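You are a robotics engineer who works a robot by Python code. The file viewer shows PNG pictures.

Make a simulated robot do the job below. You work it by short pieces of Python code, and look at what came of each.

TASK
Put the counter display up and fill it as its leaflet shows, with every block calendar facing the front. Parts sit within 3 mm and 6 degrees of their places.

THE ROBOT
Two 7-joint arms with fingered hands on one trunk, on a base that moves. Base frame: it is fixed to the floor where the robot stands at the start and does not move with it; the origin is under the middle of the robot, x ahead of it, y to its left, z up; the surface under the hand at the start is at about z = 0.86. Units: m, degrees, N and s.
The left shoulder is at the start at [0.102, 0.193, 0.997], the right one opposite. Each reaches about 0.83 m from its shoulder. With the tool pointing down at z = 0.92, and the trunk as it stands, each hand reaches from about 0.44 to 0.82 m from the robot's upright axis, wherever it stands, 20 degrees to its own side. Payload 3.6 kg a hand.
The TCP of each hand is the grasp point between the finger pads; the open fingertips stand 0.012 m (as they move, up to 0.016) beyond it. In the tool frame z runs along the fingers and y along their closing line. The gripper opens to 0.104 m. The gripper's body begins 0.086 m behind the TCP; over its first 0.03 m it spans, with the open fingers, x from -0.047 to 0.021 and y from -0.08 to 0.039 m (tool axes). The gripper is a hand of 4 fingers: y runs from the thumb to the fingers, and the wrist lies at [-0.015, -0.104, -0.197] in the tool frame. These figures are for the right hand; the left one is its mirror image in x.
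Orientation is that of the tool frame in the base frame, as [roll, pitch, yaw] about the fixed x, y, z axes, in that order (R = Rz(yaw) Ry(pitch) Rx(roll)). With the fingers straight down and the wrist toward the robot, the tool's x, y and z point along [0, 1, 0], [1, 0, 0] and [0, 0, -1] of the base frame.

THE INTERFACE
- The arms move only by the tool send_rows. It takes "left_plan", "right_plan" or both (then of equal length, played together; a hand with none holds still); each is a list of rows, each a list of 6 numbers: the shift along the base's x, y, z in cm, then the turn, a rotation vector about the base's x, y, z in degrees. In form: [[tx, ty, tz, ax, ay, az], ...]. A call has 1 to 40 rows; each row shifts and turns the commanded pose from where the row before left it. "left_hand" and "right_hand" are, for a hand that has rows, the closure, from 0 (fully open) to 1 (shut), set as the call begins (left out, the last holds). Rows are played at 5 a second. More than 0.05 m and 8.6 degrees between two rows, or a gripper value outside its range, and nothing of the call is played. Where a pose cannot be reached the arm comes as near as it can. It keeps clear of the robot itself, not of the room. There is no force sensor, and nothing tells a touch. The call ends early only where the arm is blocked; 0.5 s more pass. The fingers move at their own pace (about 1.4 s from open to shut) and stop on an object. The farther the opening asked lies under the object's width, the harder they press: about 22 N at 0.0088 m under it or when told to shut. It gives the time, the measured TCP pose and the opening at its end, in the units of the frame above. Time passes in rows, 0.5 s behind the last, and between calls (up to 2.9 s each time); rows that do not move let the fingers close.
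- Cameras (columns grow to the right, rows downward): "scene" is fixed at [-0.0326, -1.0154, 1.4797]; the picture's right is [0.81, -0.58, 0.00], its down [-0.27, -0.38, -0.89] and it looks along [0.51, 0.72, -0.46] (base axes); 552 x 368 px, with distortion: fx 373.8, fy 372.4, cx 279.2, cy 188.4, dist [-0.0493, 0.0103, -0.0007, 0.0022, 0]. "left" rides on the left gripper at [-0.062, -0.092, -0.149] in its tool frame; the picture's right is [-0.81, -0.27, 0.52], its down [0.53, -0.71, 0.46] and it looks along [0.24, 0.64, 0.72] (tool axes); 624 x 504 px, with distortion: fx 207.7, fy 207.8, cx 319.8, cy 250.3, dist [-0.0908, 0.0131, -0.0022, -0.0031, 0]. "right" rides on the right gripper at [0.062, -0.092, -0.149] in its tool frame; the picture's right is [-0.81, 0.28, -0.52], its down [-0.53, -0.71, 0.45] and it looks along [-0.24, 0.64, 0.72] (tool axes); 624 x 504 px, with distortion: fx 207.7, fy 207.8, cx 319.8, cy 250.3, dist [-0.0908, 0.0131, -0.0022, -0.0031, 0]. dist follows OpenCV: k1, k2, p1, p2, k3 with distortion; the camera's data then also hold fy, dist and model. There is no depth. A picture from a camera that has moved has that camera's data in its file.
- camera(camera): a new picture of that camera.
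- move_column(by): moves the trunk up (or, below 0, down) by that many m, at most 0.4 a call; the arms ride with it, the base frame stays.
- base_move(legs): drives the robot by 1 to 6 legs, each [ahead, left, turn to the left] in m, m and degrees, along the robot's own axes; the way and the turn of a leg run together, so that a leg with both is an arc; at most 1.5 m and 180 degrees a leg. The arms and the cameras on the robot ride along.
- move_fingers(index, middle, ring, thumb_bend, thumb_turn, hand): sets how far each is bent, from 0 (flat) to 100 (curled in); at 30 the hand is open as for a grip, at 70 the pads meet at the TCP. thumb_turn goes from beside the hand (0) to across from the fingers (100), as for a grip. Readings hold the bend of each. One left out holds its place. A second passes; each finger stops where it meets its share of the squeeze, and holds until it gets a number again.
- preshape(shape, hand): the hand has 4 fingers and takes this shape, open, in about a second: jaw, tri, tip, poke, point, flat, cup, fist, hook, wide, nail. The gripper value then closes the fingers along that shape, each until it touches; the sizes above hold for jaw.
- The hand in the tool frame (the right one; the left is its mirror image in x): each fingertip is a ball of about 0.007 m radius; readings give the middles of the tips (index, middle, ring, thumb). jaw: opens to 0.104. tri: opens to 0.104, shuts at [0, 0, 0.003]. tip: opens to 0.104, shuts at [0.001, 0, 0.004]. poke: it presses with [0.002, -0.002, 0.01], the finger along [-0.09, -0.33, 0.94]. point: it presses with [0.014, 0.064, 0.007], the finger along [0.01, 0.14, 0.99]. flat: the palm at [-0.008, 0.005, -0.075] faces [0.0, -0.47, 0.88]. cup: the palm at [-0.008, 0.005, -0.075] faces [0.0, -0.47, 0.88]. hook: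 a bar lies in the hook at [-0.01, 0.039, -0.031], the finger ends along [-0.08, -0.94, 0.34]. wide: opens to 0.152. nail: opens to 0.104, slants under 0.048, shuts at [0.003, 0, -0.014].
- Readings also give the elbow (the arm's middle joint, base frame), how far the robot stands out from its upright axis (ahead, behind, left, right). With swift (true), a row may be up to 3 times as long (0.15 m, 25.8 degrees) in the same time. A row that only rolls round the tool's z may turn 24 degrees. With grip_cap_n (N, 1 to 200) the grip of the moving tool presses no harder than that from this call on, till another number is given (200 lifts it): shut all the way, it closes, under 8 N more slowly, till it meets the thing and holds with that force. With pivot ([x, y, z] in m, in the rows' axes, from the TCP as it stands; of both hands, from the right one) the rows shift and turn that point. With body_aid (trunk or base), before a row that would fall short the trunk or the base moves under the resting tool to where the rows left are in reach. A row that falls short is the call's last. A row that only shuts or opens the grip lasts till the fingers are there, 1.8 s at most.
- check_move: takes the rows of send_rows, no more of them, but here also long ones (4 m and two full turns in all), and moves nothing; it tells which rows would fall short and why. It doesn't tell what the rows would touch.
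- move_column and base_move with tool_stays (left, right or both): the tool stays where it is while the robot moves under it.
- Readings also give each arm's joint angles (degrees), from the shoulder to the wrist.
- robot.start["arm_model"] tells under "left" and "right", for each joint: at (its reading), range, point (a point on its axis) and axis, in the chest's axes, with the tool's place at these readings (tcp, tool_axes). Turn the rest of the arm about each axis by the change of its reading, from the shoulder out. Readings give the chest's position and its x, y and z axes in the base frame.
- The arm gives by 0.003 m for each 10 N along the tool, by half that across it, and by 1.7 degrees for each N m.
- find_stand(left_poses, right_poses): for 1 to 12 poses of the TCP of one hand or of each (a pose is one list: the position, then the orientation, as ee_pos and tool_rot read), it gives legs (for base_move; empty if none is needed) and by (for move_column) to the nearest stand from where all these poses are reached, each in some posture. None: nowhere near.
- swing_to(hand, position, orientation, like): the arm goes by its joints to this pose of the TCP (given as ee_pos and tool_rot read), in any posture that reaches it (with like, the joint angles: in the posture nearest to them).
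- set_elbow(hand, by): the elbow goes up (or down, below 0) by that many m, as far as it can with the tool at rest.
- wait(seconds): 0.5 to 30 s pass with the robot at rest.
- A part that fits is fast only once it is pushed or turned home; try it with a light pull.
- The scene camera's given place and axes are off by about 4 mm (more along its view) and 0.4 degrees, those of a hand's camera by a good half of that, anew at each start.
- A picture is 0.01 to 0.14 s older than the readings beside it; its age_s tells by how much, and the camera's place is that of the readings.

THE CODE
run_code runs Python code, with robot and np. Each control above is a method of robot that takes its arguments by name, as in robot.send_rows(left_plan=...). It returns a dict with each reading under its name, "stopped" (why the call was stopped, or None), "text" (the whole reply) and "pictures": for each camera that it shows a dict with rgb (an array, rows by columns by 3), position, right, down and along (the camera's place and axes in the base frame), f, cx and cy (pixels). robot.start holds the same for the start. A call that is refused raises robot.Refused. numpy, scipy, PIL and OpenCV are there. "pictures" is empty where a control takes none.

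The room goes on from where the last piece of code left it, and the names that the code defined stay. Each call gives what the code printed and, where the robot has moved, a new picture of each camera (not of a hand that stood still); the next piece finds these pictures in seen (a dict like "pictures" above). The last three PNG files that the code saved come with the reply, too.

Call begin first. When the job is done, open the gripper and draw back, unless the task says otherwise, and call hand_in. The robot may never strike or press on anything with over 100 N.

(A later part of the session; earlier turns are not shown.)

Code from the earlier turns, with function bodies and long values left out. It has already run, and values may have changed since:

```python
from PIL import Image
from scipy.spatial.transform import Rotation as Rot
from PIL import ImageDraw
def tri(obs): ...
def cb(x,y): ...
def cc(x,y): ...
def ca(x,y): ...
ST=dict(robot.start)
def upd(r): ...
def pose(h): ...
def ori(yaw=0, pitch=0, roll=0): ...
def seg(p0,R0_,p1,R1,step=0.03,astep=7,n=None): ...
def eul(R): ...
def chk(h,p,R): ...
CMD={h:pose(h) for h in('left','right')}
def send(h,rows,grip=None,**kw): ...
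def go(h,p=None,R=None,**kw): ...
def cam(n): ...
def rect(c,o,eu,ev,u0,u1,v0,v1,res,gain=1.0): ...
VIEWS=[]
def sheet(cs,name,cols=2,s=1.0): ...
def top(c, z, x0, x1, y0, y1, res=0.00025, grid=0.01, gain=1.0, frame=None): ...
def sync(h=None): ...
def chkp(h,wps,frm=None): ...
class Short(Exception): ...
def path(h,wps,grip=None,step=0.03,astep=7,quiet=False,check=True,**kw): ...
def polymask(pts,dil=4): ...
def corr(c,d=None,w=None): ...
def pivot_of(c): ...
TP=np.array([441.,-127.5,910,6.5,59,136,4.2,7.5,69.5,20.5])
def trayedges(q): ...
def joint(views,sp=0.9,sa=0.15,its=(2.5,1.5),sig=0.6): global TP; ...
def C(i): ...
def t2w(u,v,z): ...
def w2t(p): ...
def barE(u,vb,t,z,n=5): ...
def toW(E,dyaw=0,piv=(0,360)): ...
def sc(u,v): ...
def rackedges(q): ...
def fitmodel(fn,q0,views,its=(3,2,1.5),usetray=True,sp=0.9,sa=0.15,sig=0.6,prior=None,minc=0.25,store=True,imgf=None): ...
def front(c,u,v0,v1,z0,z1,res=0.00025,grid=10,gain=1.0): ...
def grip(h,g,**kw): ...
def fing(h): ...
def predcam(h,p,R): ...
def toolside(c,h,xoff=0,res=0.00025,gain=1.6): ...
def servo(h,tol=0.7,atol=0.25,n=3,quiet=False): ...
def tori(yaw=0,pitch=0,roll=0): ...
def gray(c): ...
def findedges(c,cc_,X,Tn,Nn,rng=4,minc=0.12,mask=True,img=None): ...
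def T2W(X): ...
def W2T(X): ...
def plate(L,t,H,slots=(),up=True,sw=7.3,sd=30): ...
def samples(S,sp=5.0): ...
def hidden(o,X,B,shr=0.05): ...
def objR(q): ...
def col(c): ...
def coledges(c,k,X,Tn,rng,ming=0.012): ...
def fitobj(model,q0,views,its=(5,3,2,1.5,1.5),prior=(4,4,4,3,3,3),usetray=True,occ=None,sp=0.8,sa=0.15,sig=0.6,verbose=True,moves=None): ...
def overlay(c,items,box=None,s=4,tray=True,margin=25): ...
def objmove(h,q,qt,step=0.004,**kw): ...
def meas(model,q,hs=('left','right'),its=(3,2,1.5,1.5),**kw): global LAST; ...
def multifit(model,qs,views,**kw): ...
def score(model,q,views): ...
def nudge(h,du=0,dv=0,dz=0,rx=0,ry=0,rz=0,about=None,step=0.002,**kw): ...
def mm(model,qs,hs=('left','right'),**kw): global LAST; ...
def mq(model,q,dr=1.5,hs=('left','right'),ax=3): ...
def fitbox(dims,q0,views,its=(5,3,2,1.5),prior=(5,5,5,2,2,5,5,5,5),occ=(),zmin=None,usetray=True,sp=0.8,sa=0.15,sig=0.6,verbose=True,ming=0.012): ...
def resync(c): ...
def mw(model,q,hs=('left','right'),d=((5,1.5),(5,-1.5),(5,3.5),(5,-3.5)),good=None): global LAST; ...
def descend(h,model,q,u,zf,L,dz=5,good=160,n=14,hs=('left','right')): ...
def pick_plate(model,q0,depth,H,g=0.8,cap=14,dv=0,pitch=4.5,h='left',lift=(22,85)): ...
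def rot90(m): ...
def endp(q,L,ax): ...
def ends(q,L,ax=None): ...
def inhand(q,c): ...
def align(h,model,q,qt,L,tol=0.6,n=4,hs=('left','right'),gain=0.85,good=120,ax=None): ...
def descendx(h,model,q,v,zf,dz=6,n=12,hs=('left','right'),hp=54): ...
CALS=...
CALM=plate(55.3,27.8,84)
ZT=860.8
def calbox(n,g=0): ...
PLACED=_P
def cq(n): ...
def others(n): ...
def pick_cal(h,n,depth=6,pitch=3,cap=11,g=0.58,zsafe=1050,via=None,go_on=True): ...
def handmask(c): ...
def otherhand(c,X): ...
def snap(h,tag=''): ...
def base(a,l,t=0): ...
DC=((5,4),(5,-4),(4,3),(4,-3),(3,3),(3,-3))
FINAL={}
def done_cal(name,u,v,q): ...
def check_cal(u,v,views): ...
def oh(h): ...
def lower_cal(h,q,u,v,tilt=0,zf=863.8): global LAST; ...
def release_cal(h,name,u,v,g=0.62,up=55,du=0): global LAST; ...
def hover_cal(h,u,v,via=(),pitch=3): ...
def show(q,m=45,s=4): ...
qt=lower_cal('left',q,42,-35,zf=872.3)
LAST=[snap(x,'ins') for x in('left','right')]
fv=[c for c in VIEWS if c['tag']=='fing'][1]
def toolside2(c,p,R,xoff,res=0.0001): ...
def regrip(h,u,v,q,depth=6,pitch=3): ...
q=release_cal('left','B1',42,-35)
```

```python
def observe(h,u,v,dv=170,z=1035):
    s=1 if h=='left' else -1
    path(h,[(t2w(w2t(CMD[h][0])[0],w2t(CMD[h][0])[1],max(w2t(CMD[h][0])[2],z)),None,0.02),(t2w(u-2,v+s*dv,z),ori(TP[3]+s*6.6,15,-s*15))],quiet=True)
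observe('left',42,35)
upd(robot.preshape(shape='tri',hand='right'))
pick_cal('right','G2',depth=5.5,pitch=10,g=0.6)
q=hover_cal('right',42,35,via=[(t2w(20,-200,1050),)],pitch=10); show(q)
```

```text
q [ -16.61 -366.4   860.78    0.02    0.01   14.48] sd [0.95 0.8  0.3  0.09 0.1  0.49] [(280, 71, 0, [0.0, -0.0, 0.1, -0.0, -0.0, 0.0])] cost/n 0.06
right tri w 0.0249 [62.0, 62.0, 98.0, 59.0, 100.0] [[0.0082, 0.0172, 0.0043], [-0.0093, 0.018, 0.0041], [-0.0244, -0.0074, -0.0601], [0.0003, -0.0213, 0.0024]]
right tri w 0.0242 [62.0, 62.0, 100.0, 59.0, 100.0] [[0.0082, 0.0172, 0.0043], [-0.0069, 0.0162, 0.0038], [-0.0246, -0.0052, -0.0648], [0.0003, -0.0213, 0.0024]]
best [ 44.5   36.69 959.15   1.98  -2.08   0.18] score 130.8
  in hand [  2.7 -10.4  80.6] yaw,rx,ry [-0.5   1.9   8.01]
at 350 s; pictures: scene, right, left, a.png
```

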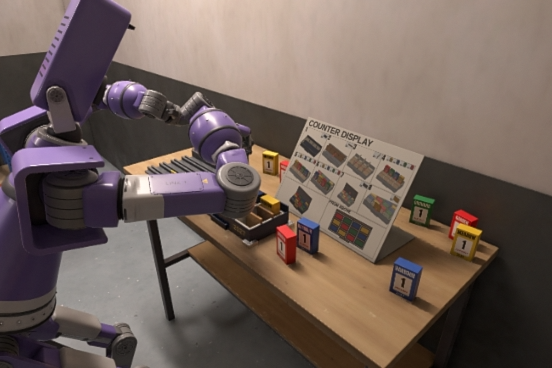

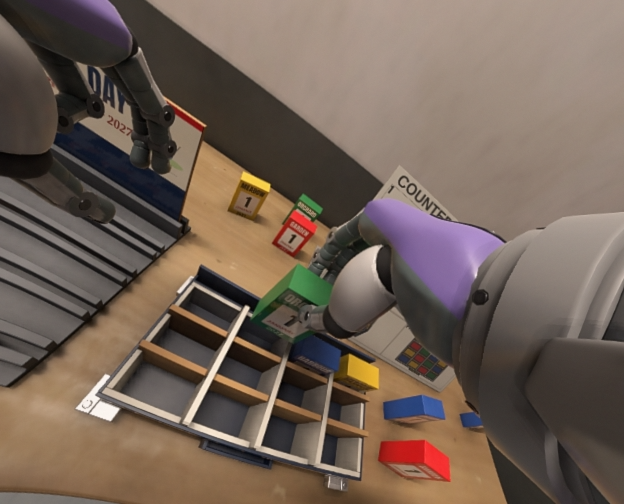

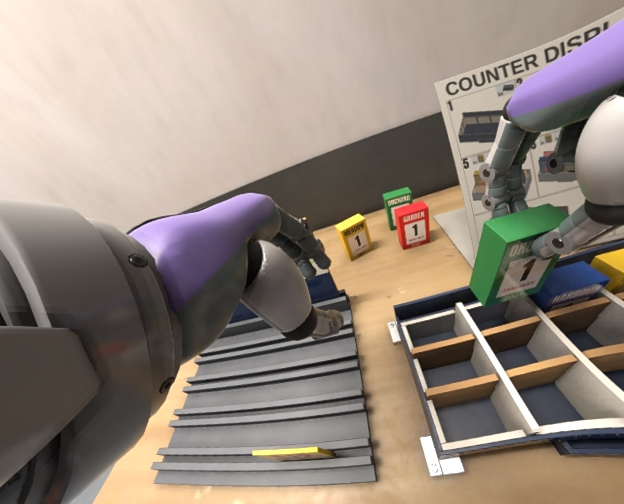

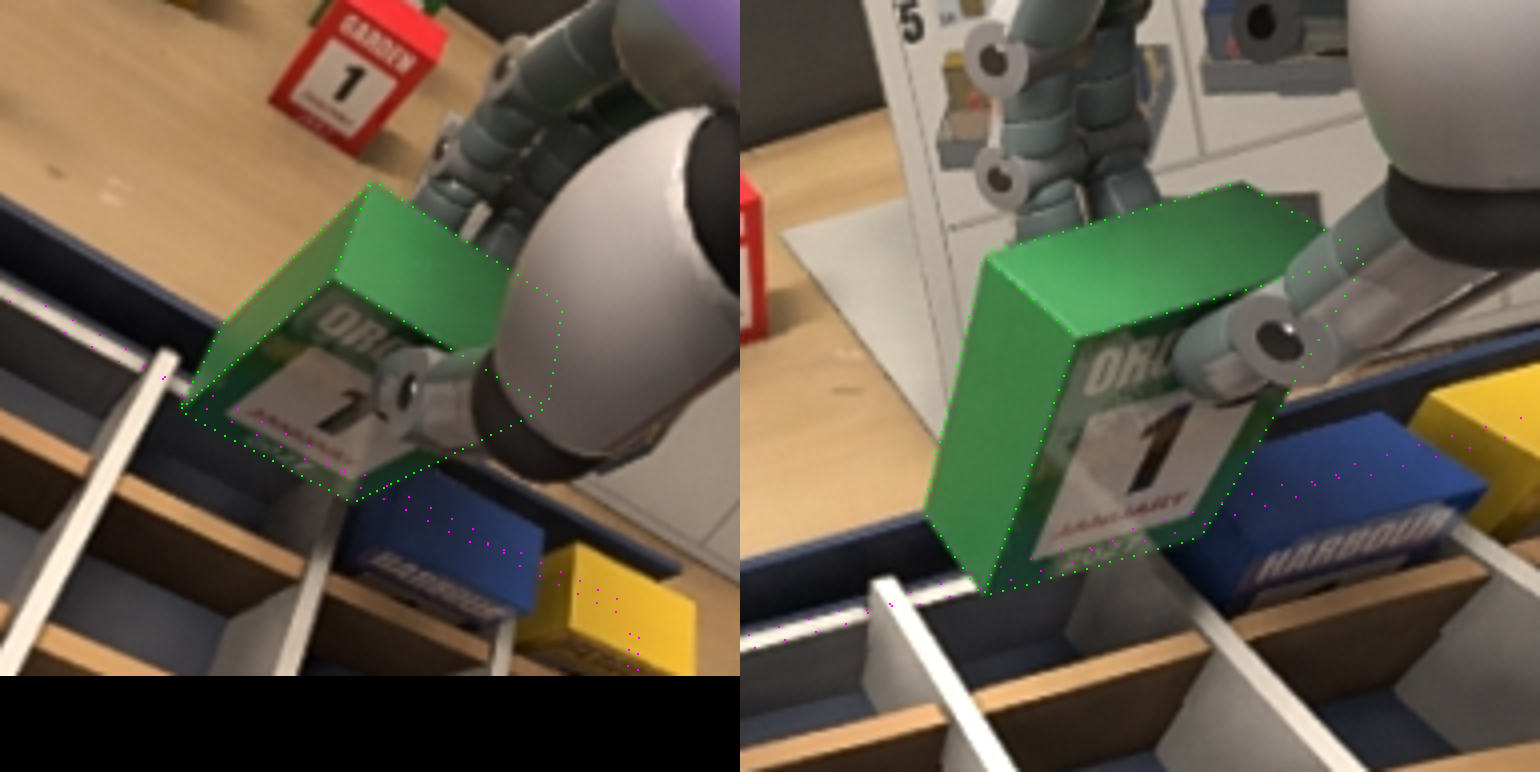

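```python
def release_tilt(h,name,u,v,g=0.69,up=55):
    global LAST
    nudge(h,du=-1.5,grip=g,step=0.0005); fing(h)
    path(h,[(CMD[h][0]+[0,0,0.016],None,0.003),(CMD[h][0]+[0,0,up*1e-3],None,0.01)],quiet=True)
    LAST=[snap(x,'chk') for x in(h,oh(h))]; q=check_cal(u,v,LAST); resync(LAST[0]); done_cal(name,u,v,q); return q
qt=lower_cal('right',q,42,35,tilt=-2.5,zf=864.4)
LAST=[snap(x,'ins') for x in('right','left')]; q=fitobj(CALM,qt,LAST,its=(3,2,1.5),prior=(1.5,1.5,1.2,0.3,0.3,2)); inhand(q,LAST[0])
q=release_tilt('right','G2',42,35); show(q)
```

```text
best [ 42.34  31.78 929.92  -2.65  -0.78  -1.39] score 131.3
  in hand [ -0.5 -10.4  79.5] yaw,rx,ry [-1.65 -0.68  7.39]
Traceback (most recent call last):
  File "code83", line 7, in <module>
    qt=lower_cal('right',q,42,35,tilt=-2.5,zf=864.4)
  File "code79", line 14, in lower_cal
    if np.abs(q[:2]-qt[:2]).max()>3 or abs(q[2]-z)>3 or np.abs(q[3:]-qt[3:]).max()>5: raise Short('unexpected')
                                                                                      ^^^^^^^^^^^^^^^^^^^^^^^^^
Short: unexpected
at 352 s; pictures: scene, right
```

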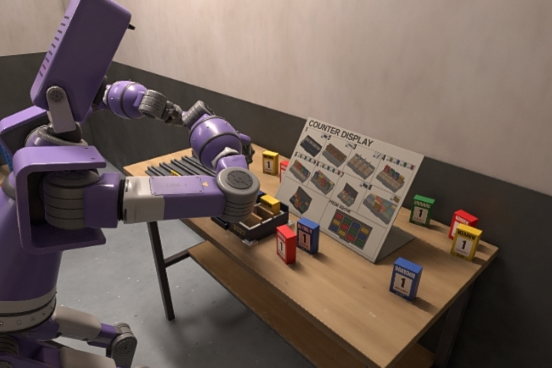

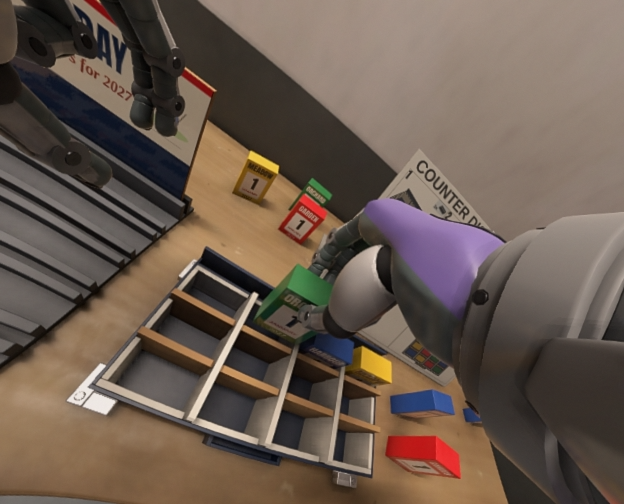

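```python
def meas_cal(h,qt,tight=False):
    global LAST
    LAST=[snap(x,'ins') for x in(h,oh(h))]
    D=[np.zeros(6),[0,0,2,0,0,0],[0,0,-2,0,0,0],[0,0,0,0,0,2.5],[0,0,0,0,0,-2.5],[0,2.7,0,2,0,0],[0,-2.7,0,-2,0,0]]
    q=multifit(CALM,[qt+d for d in D],LAST,its=(3,2,1.5),prior=(1.5,1.5,1.2,0.7,0.6,2) if tight else (2,2,2,1,1,3)); inhand(q,LAST[0]); return q
def lower_cal(h,q,u,v,tilt=0,zf=863.8):
    for z,tl in((929,0),(903,tilt*0.5),(882,tilt)):
        qt=np.array([u,v,z,0,tl,0.])
        for i in range(3):
            objmove(h,q,qt,step=0.006); q=meas_cal(h,qt,z<920)
            if abs(q[2]-z)>3.5: raise Short('unexpected height')
            if np.abs(q[:2]-qt[:2]).max()<1.6 and np.abs(q[3:5]-qt[3:5]).max()<1.2 and abs(q[5])<2.5: break
        else: raise Short('does not settle')
    qt=np.array([u,v,zf,0,tilt,0.]); objmove(h,q,qt,step=0.004); return qt
q=meas_cal('right',np.array([42.3,31.8,930,-2.6,-0.8,-1.4]))
qt=lower_cal('right',q,42,35,tilt=-2.5,zf=864.4)
q=meas_cal('right',qt,True)
q=release_tilt('right','G2',42,35); show(q)
```

```text
best [ 42.36  31.72 930.1   -2.77  -0.91  -1.44] score 132.79
  in hand [ -0.5 -10.4  79.3] yaw,rx,ry [-1.69 -0.79  7.27]
best [ 41.39  34.2  928.59  -0.2    0.31   0.02] score 135.39
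  in hand [ -0.7 -10.4  79.6] yaw,rx,ry [-1.6  -0.9   7.29]
best [ 41.79  35.84 903.44   0.23  -0.96   0.93] score 87.25
  in hand [ -0.8 -10.1  79.7] yaw,rx,ry [-0.75 -0.59  7.43]
best [ 41.79  35.53 882.39   0.23  -2.25   0.04] score 61.83
  in hand [ -0.3 -10.2  79.9] yaw,rx,ry [-0.63 -0.2   7.66]
best [ 42.77  35.38 865.02   0.14  -2.24   0.43] score 48.35
  in hand [ -0.2 -10.3  79.9] yaw,rx,ry [-0.28 -0.03  8.08]
right tri w 0.0303 [58.0, 59.0, 100.0, 57.0, 100.0] [[0.0085, 0.0224, 0.0039], [-0.0096, 0.0221, 0.004], [-0.0248, -0.0036, -0.0643], [-0.0001, -0.0246, 0.0029]]
best [ 42.65  35.07 864.33  -0.    -0.     0.58] score 69.03
CELL 42 35 off [ 0.7  0.1  0.  -0.  -0.   0.6]
at 361 s; pictures: scene, right, a.png
```

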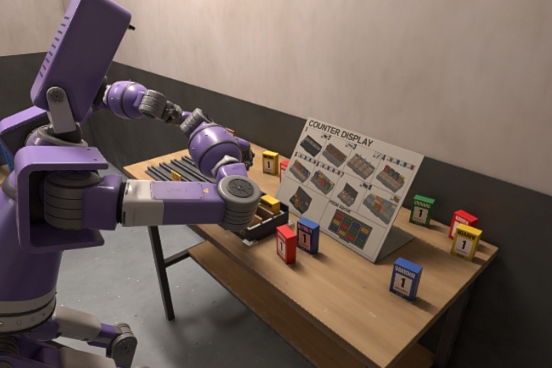

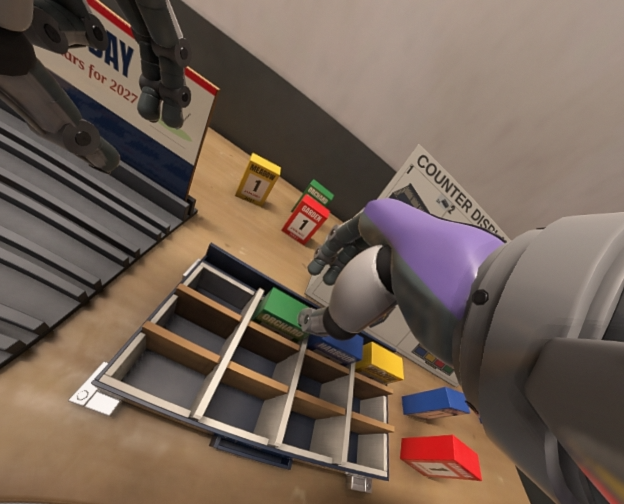

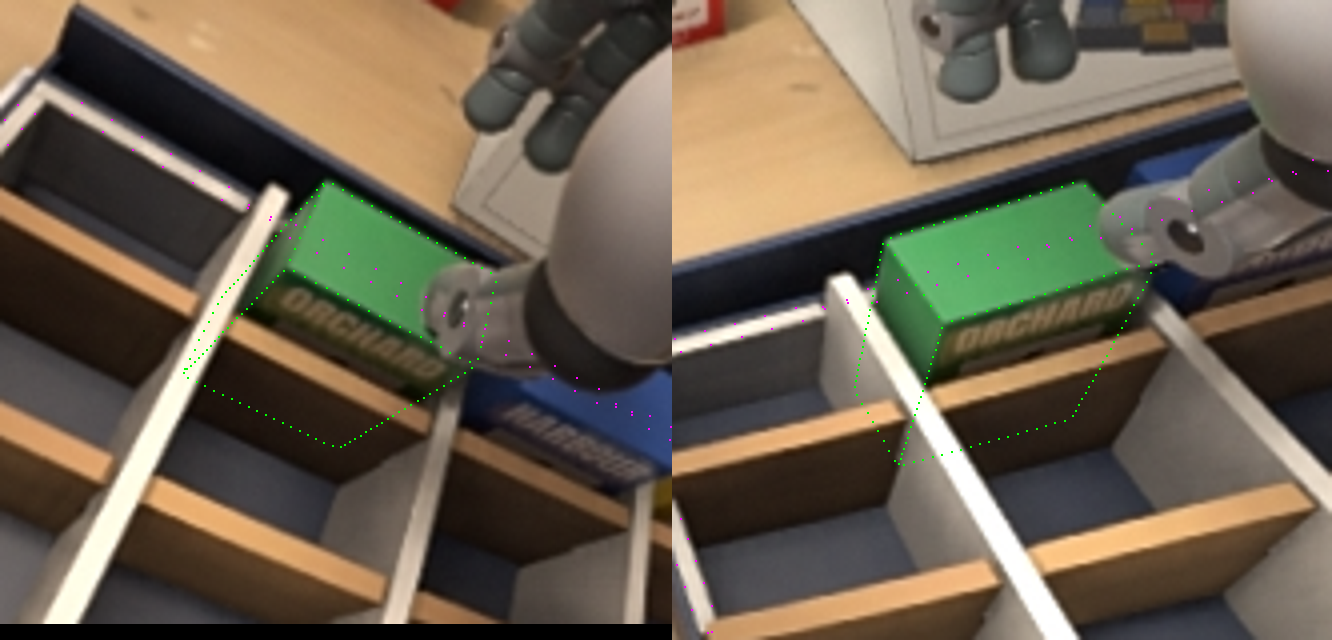

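```python
def pick_cal(h,n,depth=5.5,pitch=10,cap=200,gc=0.79,g=0.6,zsafe=1050,via=None):
    u,v,a=CALS[n]; top_=ZT+84
    grip(h,g)
    path(h,(via or [])+[(t2w(u,v,zsafe-30),tori(a,pitch)),(t2w(u,v,top_+32),None,0.015)],quiet=True)
    c=snap(h,'pre'); q=multifit(CALM,[cq(n)+d for d in(np.zeros(6),[3,0,0,0,0,0],[-3,0,0,0,0,0])],[c],its=(4,3,2,1.5),prior=(3,3,0.3,0.1,0.1,3),usetray=False,occ=others(n)); resync(c)
    if np.abs(q[:2]-[u,v]).max()>6 or score(CALM,q,[c])<35: raise Short('calendar not where expected')
    u,v,a=q[0],q[1],q[5]; off=Rot.from_euler('z',a,degrees=True).apply([0.5,0,0])
    path(h,[(t2w(u+off[0],v+off[1],top_+18),tori(a,pitch),0.008),(t2w(u+off[0],v+off[1],top_-depth),None,0.006)],quiet=True)
    grip(h,gc,grip_cap_n=cap); fing(h)
    if not 0.019<ST[h+'_gripper_width']<0.032: raise Short('bad grip')
    path(h,[(t2w(u+off[0],v+off[1],top_-depth+10),None,0.004),(t2w(u+off[0],v+off[1],zsafe),None,0.015)],quiet=True); fing(h)
    del CALS[n]
nudge('right',dz=40,step=0.02)
observe('left',42,105)
print(chkp('right',[(t2w(42,105,1050),tori(0,10)),(t2w(42,105,943),tori(0,12))]))
pick_cal('right','R2')
q=hover_cal('right',42,105,via=[(t2w(10,-150,1050),)],pitch=10); show(q)
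```

```text
right at [ 0.4784 -0.0883  1.0404] [169.7, -0.2, 97.2] err mm [-0.3  1.6  3.7] deg [ 0.1 -0.2  0.1] w 0.0317 j [110  20 -66 111  41 -99  68]
every row is in reach
best [ -30.66 -251.7   860.78   -0.     -0.01  -13.76] score 65.42
right tri w 0.0244 [62.0, 62.0, 98.0, 59.0, 100.0] [[0.0084, 0.0168, 0.0038], [-0.0091, 0.018, 0.0036], [-0.0248, -0.0071, -0.06], [0.0, -0.021, 0.0037]]
right tri w 0.0241 [62.0, 61.0, 98.0, 59.0, 100.0] [[0.0084, 0.0168, 0.0038], [-0.0095, 0.0184, 0.0044], [-0.0244, -0.0061, -0.0595], [0.0012, -0.0232, 0.0029]]
best [ 46.98 104.78 958.88   0.67  -3.24   0.22] score 135.81
  in hand [-0.4 -9.2 79.7] yaw,rx,ry [0.01 0.52 6.7 ]
at 375 s; pictures: scene, right, left, a.png
```

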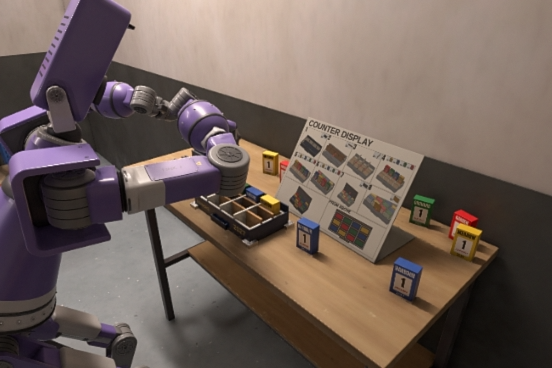

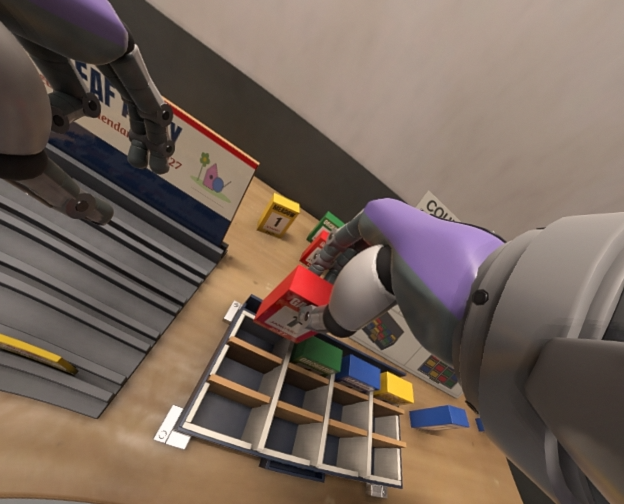

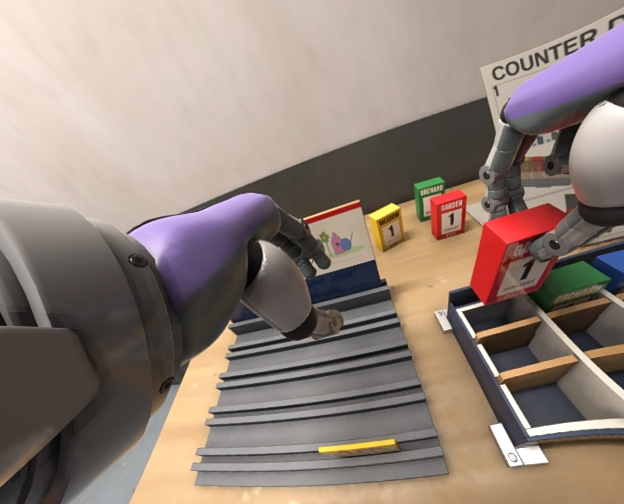

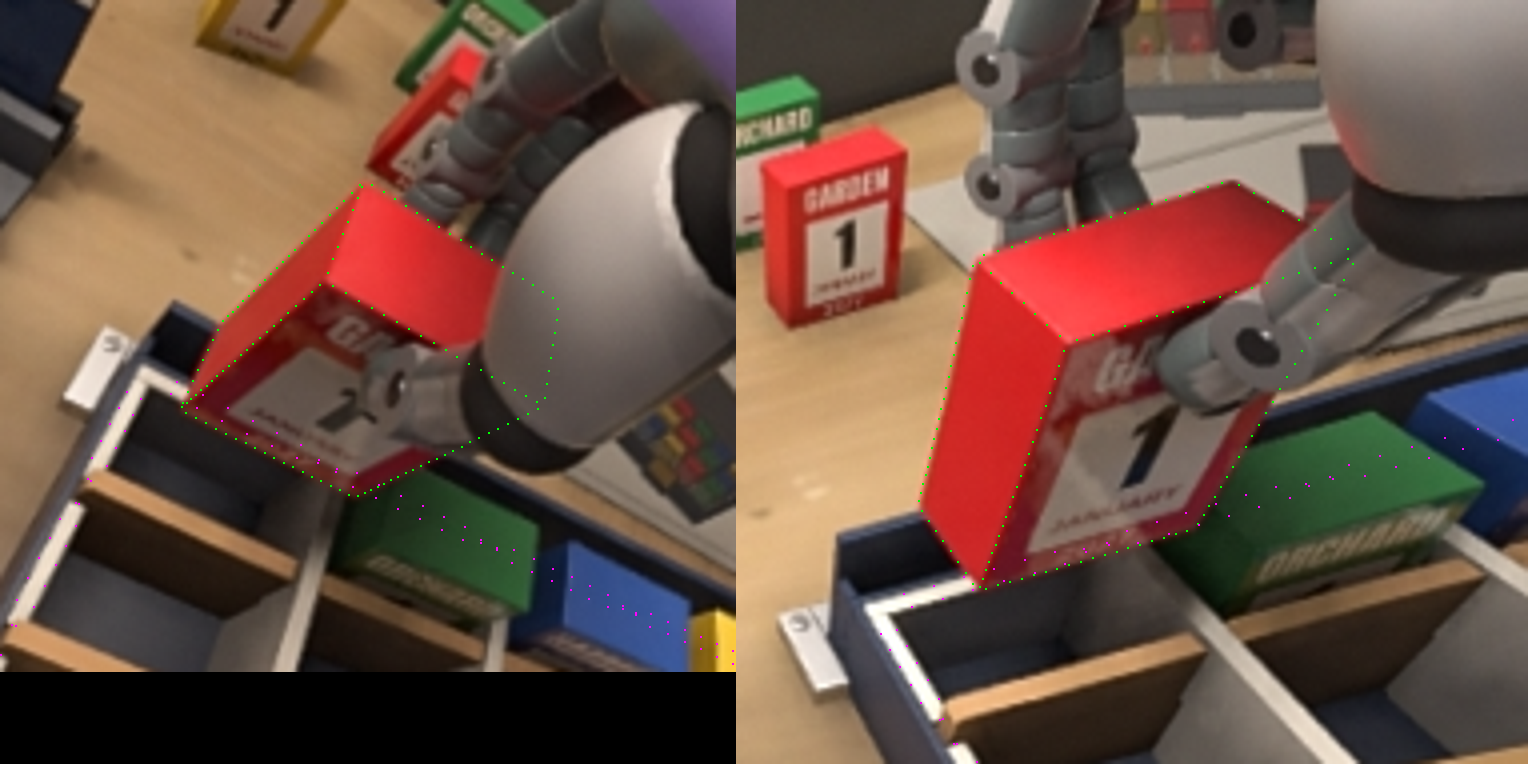

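```python
qt=lower_cal('right',q,42,105,tilt=-1.0,zf=864.0)
q=meas_cal('right',qt,True)
q=release_tilt('right','R2',42,105); show(q)
```

```text
best [ 41.16 108.14 929.38   2.73   0.14   2.21] score 133.79
  in hand [  3.7 -10.   79.4] yaw,rx,ry [2.05 3.42 7.07]
best [ 41.22 103.91 928.72  -1.58   0.14  -0.9 ] score 134.21
  in hand [ 1.9 -9.7 79.4] yaw,rx,ry [1.06 2.04 7.04]
best [ 42.27 103.89 928.93   0.41   0.01   0.06] score 135.01
  in hand [ 2.7 -9.7 79.7] yaw,rx,ry [1.52 2.66 6.91]
best [ 43.65 107.64 902.44   0.99  -1.25  -0.34] score 92.87
  in hand [ 3.5 -9.1 80. ] yaw,rx,ry [1.13 3.14 6.35]
best [ 42.97 104.92 902.59  -0.11  -1.04  -0.21] score 95.62
  in hand [ 3.1 -7.9 79.8] yaw,rx,ry [0.68 2.98 5.7 ]
best [ 42.97 104.22 881.81  -0.1   -0.6    0.35] score 77.43
  in hand [ 2.8 -6.7 82.1] yaw,rx,ry [1.25 3.15 6.01]
best [ 42.06 103.96 864.59  -1.07  -1.31   1.43] score 55.11
  in hand [ 1.4 -7.  80.7] yaw,rx,ry [2.35 1.88 5.59]
right tri w 0.0341 [58.0, 58.0, 95.0, 57.0, 100.0] [[0.0086, 0.0229, 0.0038], [-0.0091, 0.0234, 0.0036], [-0.0254, -0.0077, -0.0552], [0.0008, -0.025, 0.0029]]
best [ 40.21 105.71 864.32   0.    -0.     1.27] score 72.79
CELL 42 105 off [-1.8  0.7  0.   0.  -0.   1.3]
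at 387 s; pictures: scene, right, a.png
```

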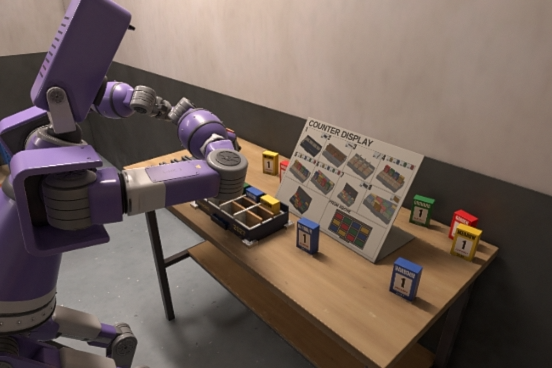

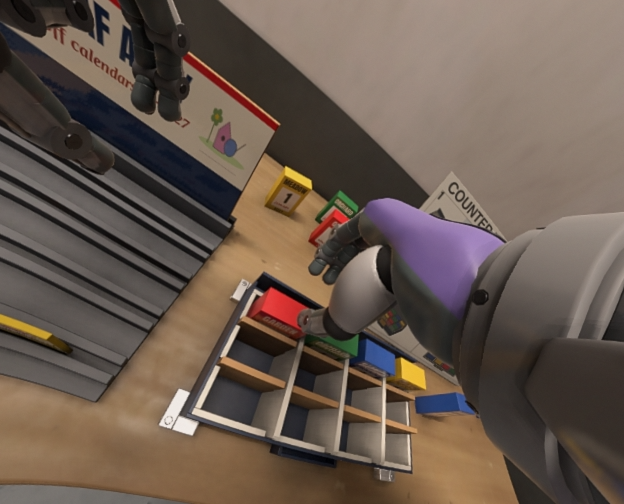

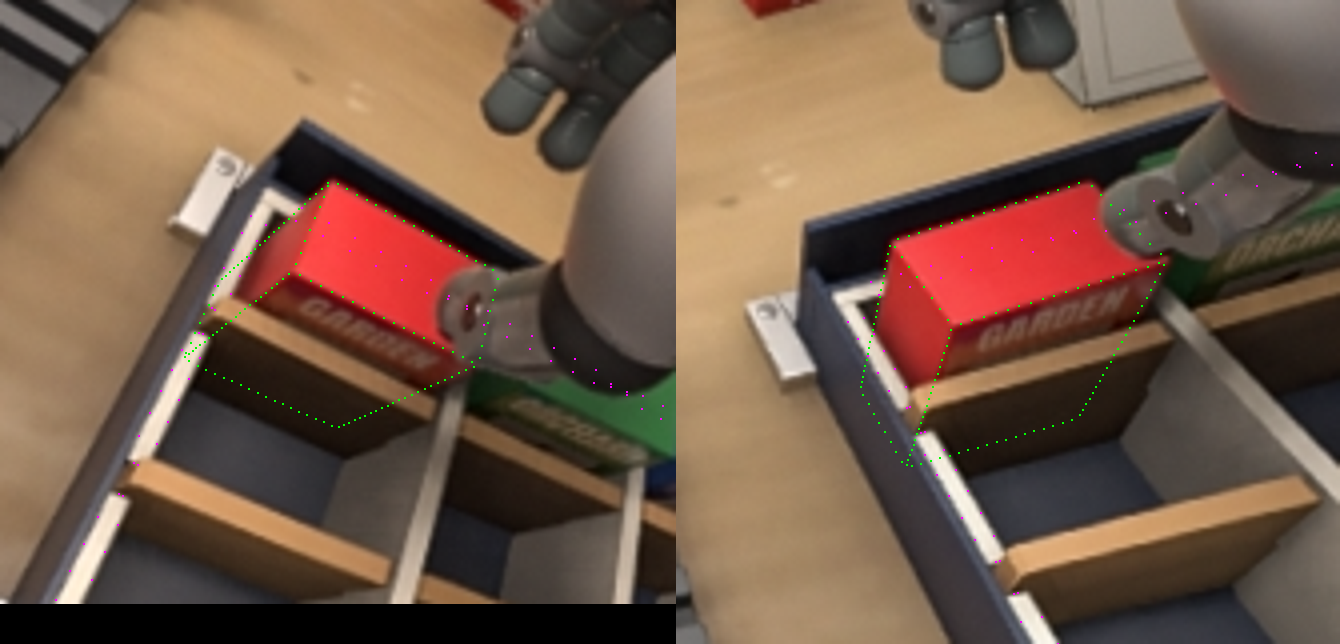

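```python
def regrip(h,u,v,q,depth=6,pitch=3):
    PLACED.pop(); grip(h,0.62)
    path(h,[(t2w(q[0]+1.2,q[1],968),tori(q[5],pitch),0.008),(t2w(q[0]+1.2,q[1],948.3-depth),None,0.005)],quiet=True)
    grip(h,1.0,grip_cap_n=10); fing(h)
    nudge(h,dz=4,step=0.002); q1=meas_cal(h,q+[0,0,4,0,0,0],True)
    objmove(h,q1,np.array([u,v,866.5,0,0,0.]),step=0.002); nudge(h,dz=-2.8,step=0.002)
regrip('right',42.5,105,q); q=release_cal('right','R2',42,105); show(q)
```

```text
right tri w 0.0241 [62.0, 61.0, 95.0, 58.0, 100.0] [[0.0092, 0.0163, 0.0052], [-0.0078, 0.0189, 0.0045], [-0.0254, -0.0077, -0.0552], [0.0001, -0.0239, 0.0025]]
best [ 40.41 105.27 869.32  -0.51   0.23   1.51] score 59.64
  in hand [ 0.3 -5.  78.9] yaw,rx,ry [ 0.29 -0.39  3.33]
best [ 43.39 104.69 864.31  -0.01   0.     0.97] score 82.46
CELL 42 105 off [ 1.4 -0.3  0.  -0.   0.   1. ]
at 397 s; pictures: scene, right, a.png
```

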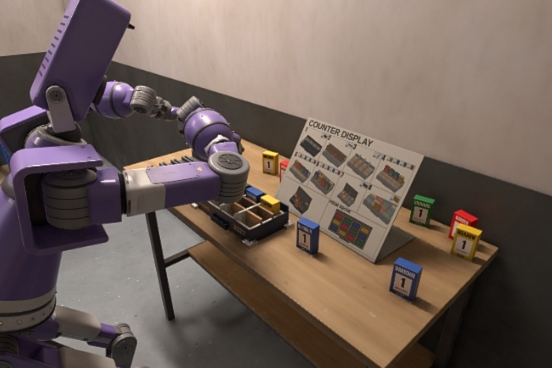

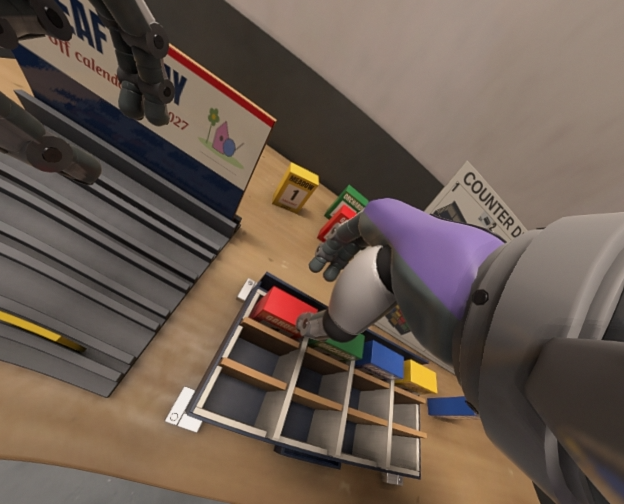

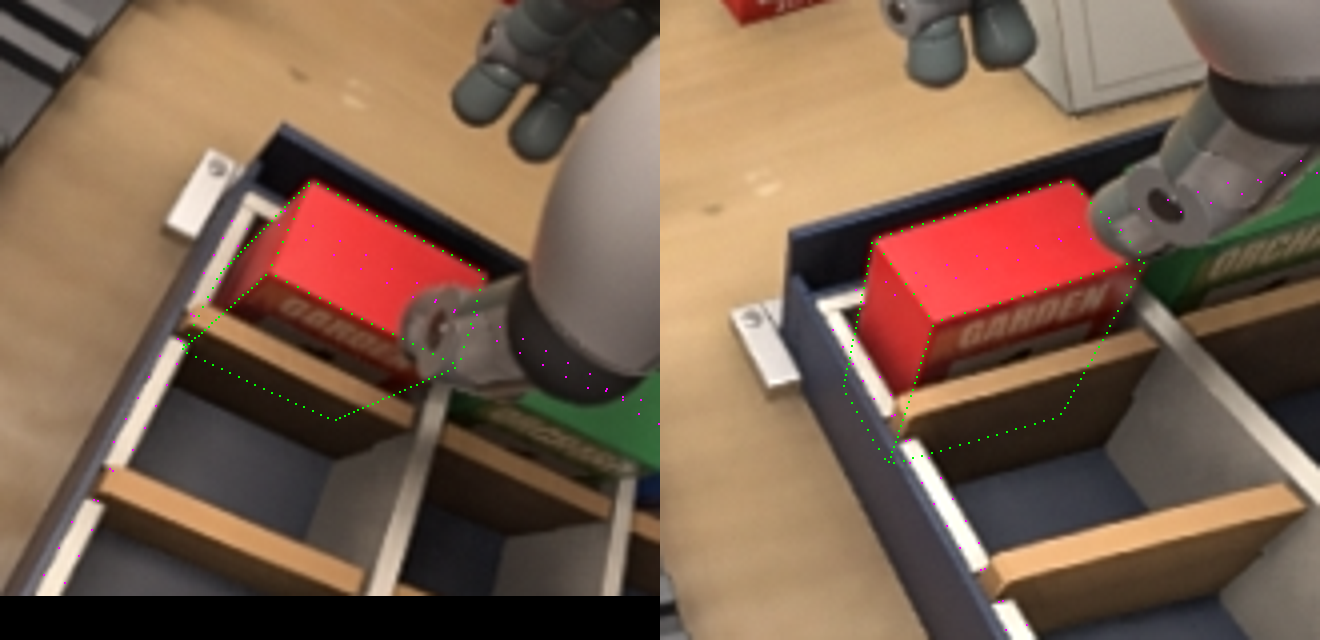

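```python
nudge('right',dz=40,step=0.02,quiet=True)
pick_cal('right','B2',pitch=12,cap=10,gc=1.0,depth=5.5)
observe('left',0,-105,dv=175)
q=hover_cal('right',0,-105,pitch=12); show(q)
```

```text
best [  37.21 -261.11  860.79    0.01    0.      3.98] score 64.13
right tri w 0.0247 [62.0, 62.0, 96.0, 59.0, 100.0] [[0.009, 0.0179, 0.0039], [-0.0091, 0.0182, 0.0039], [-0.0249, -0.0074, -0.0553], [0.0007, -0.0218, 0.0028]]
right tri w 0.0241 [62.0, 62.0, 100.0, 59.0, 100.0] [[0.0092, 0.0172, 0.0046], [-0.0091, 0.0182, 0.0039], [-0.025, -0.0049, -0.0663], [-0.0007, -0.0211, 0.0026]]
best [   1.68 -110.28  960.89   -1.68   -1.62   -0.42] score 131.97
  in hand [ -4.3 -13.7  80.4] yaw,rx,ry [-0.71 -1.62 10.28]
at 411 s; pictures: scene, right, left, a.png
```

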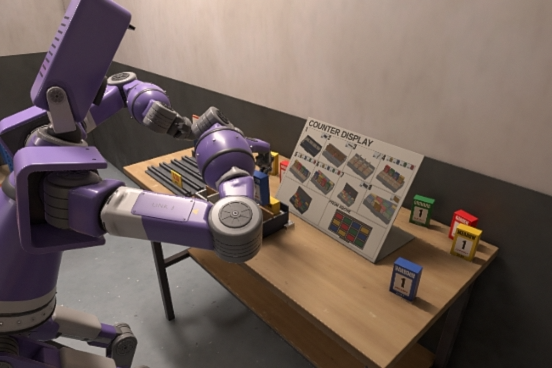

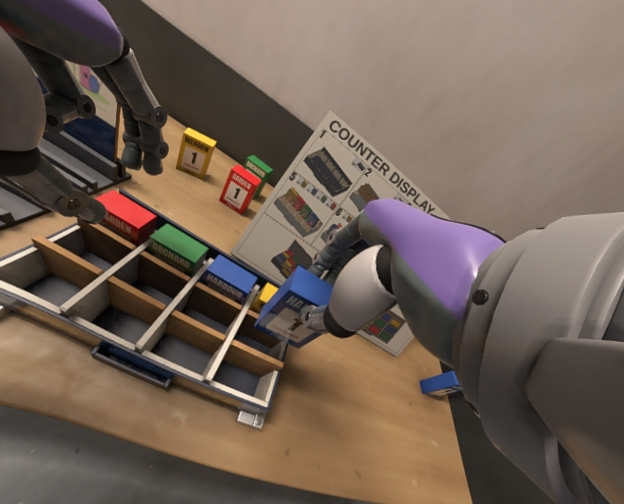

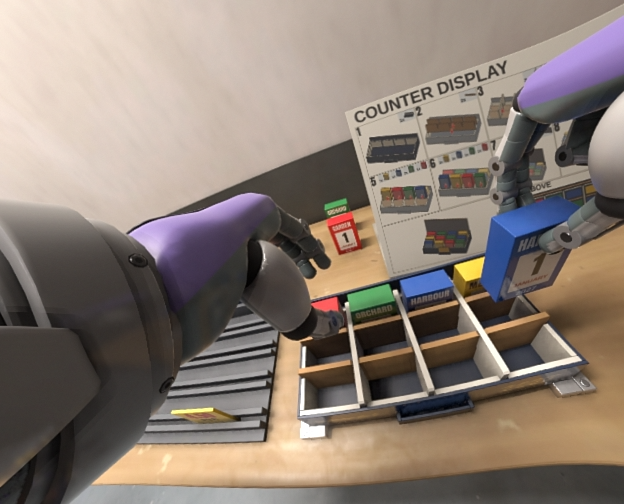

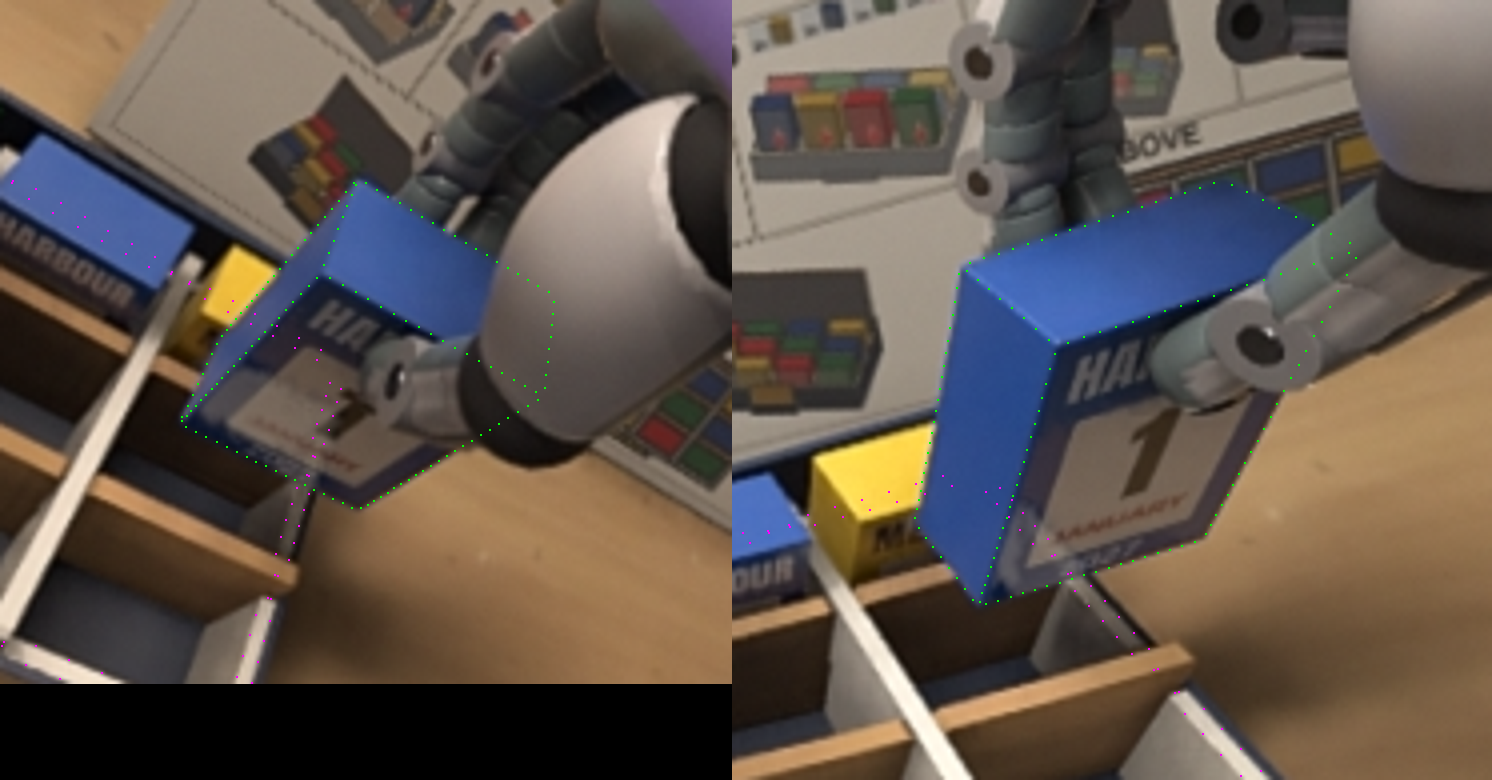

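```python
qt=lower_cal('right',q,0,-105,tilt=-2.5,zf=864.6)
q=meas_cal('right',qt,True); show(q,m=30,s=5)
```

```text
best [   2.3  -103.49  926.39    1.05   -0.68    0.86] score 122.68
  in hand [ -3.2 -13.1  80.7] yaw,rx,ry [ 0.53 -0.71  9.66]
best [   0.43 -104.32  929.75    0.53   -0.56    1.42] score 120.81
  in hand [ -2.5 -12.3  80.9] yaw,rx,ry [ 1.84 -0.09  9.15]
best [  -1.04 -104.55  903.65    0.03   -1.05   -0.03] score 86.93
  in hand [ -2.2 -12.7  80.5] yaw,rx,ry [1.76 0.01 9.29]
best [  -0.39 -104.95  881.43    0.01   -2.42   -1.16] score 60.74
  in hand [ -1.8 -13.1  79.9] yaw,rx,ry [0.66 0.02 9.54]
best [  -0.36 -104.84  866.06   -0.18   -2.45   -0.1 ] score 49.52
  in hand [ -2.  -13.   79.7] yaw,rx,ry [ 0.73 -0.18  9.55]
at 417 s; pictures: scene, right, a.png
```

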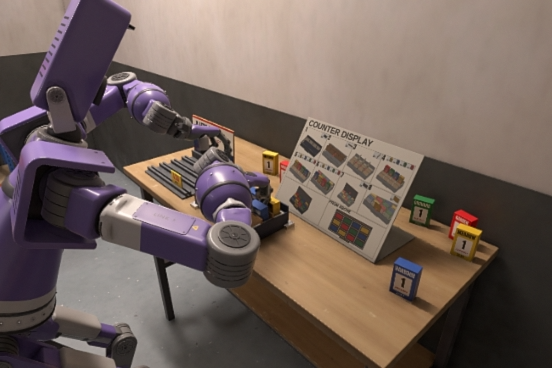

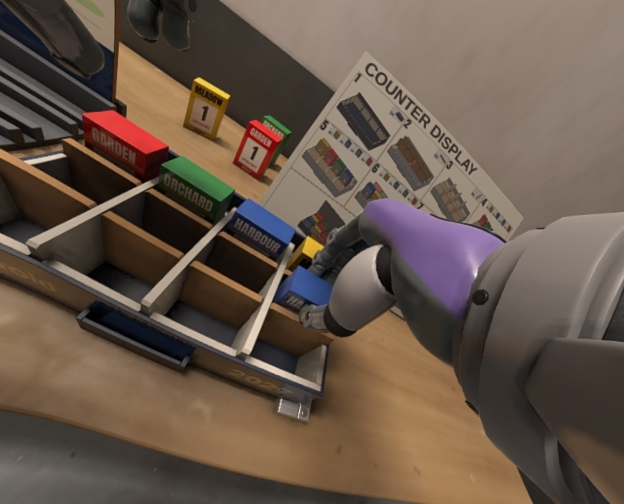

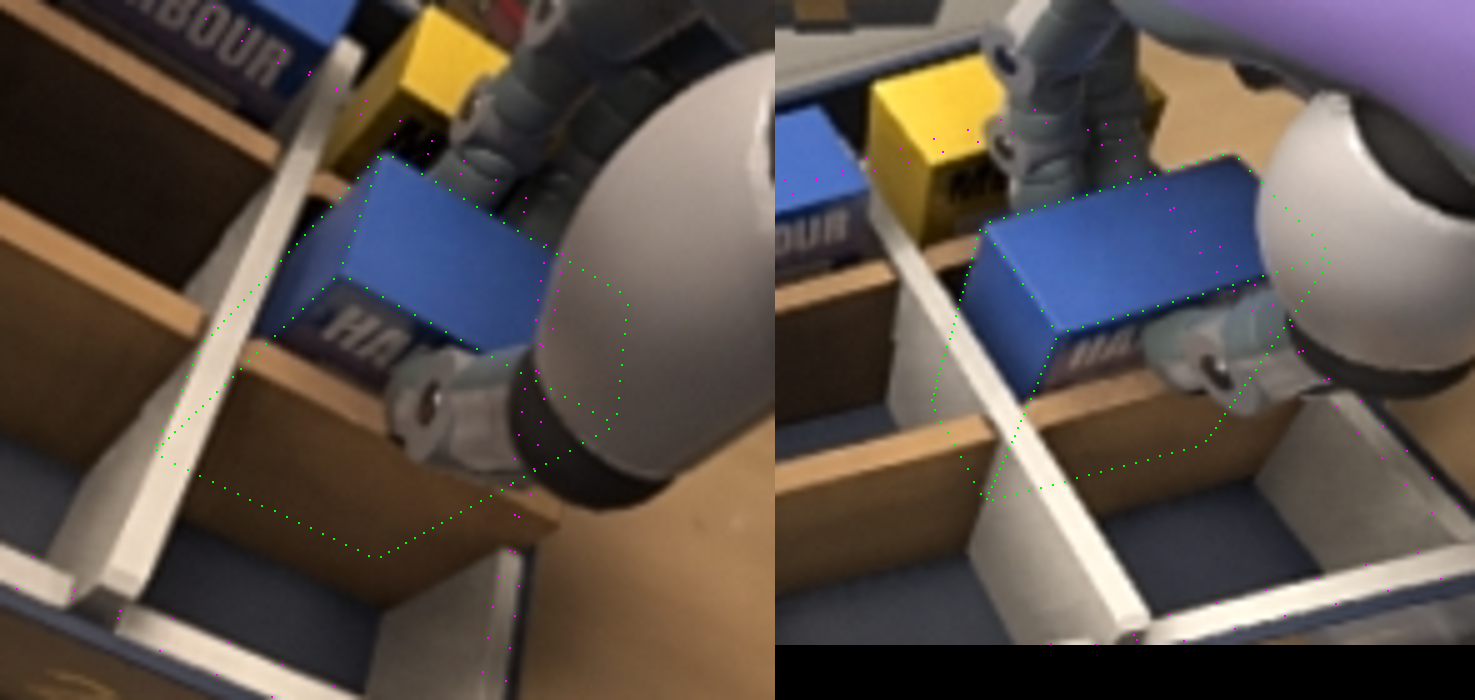

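```python
def recheck(u,v,views):
    n,q0=FINAL[(u,v)]; i=[j for j,b in enumerate(PLACED) if abs((b[0][0]+b[1][0])/2-q0[0])<1e-6 and abs((b[0][1]+b[1][1])/2-q0[1])<1e-6 and b[1][2]>940][0]
    PLACED.pop(i); q=check_cal(u,v,views); done_cal(n,u,v,q); return q
nudge('right',dz=-1.2)
q=release_tilt('right','B2',0,-105); show(q); recheck(42,-105,LAST)
```

```text
right tri w 0.0319 [58.0, 56.0, 100.0, 57.0, 100.0] [[0.0075, 0.0219, 0.0049], [-0.0085, 0.0236, 0.0047], [-0.0248, -0.0041, -0.0666], [-0.0016, -0.0258, 0.0022]]
best [   1.45 -105.03  864.31   -0.      0.      0.66] score 63.47
CELL 0 -105 off [ 1.4 -0.   0.  -0.   0.   0.7]
best [  43.76 -104.42  864.36   -0.     -0.      0.28] score 76.5
CELL 42 -105 off [ 1.8  0.6  0.1 -0.  -0.   0.3]
at 422 s; pictures: scene, right, a.png
```

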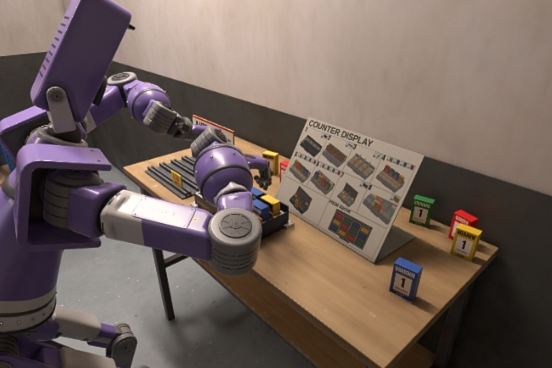

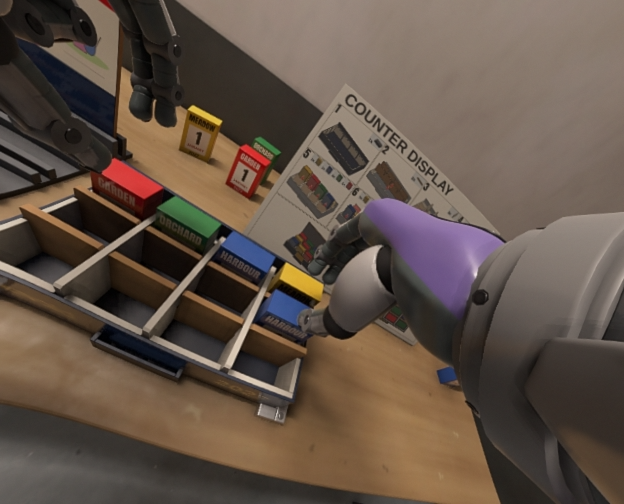

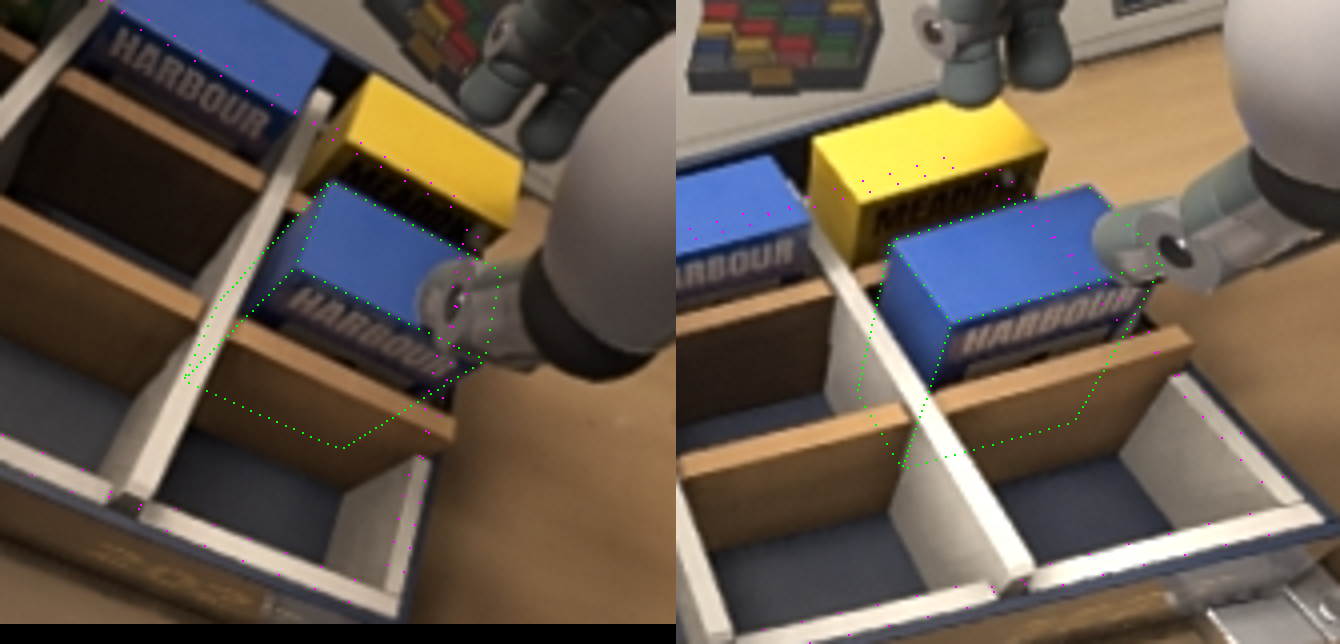

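```python
path('right',[(t2w(0,-105,1040),None,0.02),(t2w(-20,-250,1060),ori(0,15,15))],quiet=True)
def P6(p,R): return [float(x) for x in p]+eul(R)
ps=[]
for n in('Y2','R1','G1'):
    u,v,a=CALS[n]; ps+=[P6(t2w(u,v,938),tori(a,12)),P6(t2w(u,v,1050),tori(a,12))]
print(robot.find_stand(left_poses=ps)['text'])
print(robot.find_stand(left_poses=ps+[P6(t2w(0,v,z),tori(0,14)) for v in(105,-35) for z in(942,1050)])['text'])
for n in('Y2','R1','G1'):
    u,v,a=CALS[n]; print(n,chkp('left',[(t2w(u,v,1050),tori(a,12)),(t2w(u,v,938),)]))
print(ST['stands out'],ST['trunk travel left (down, up)'])
```

```text
legs: [[0.15, -0.075, 0.0]]
by: 0.0
legs: [[0.15, 0.15, 0.0], [0.0, 0.0, -15.0]]
by: 0.0
Y2 every row is in reach
R1 every row is in reach
G1 [4, 6] left hand would fall short: row 4, 5, 6 (row 4: the arm is stretched; short by 0.035 m and 2.0 degrees; no clear posture reaches the last pose from here; it does with the base 0.1 m ahead and 0.0 to the left; with body_aid the robot looks for a place from which the rows are in reach)
[0.576, 0.264, 0.423, 0.566] [-0.378, 0.158]
at 424 s; pictures: scene, right
```

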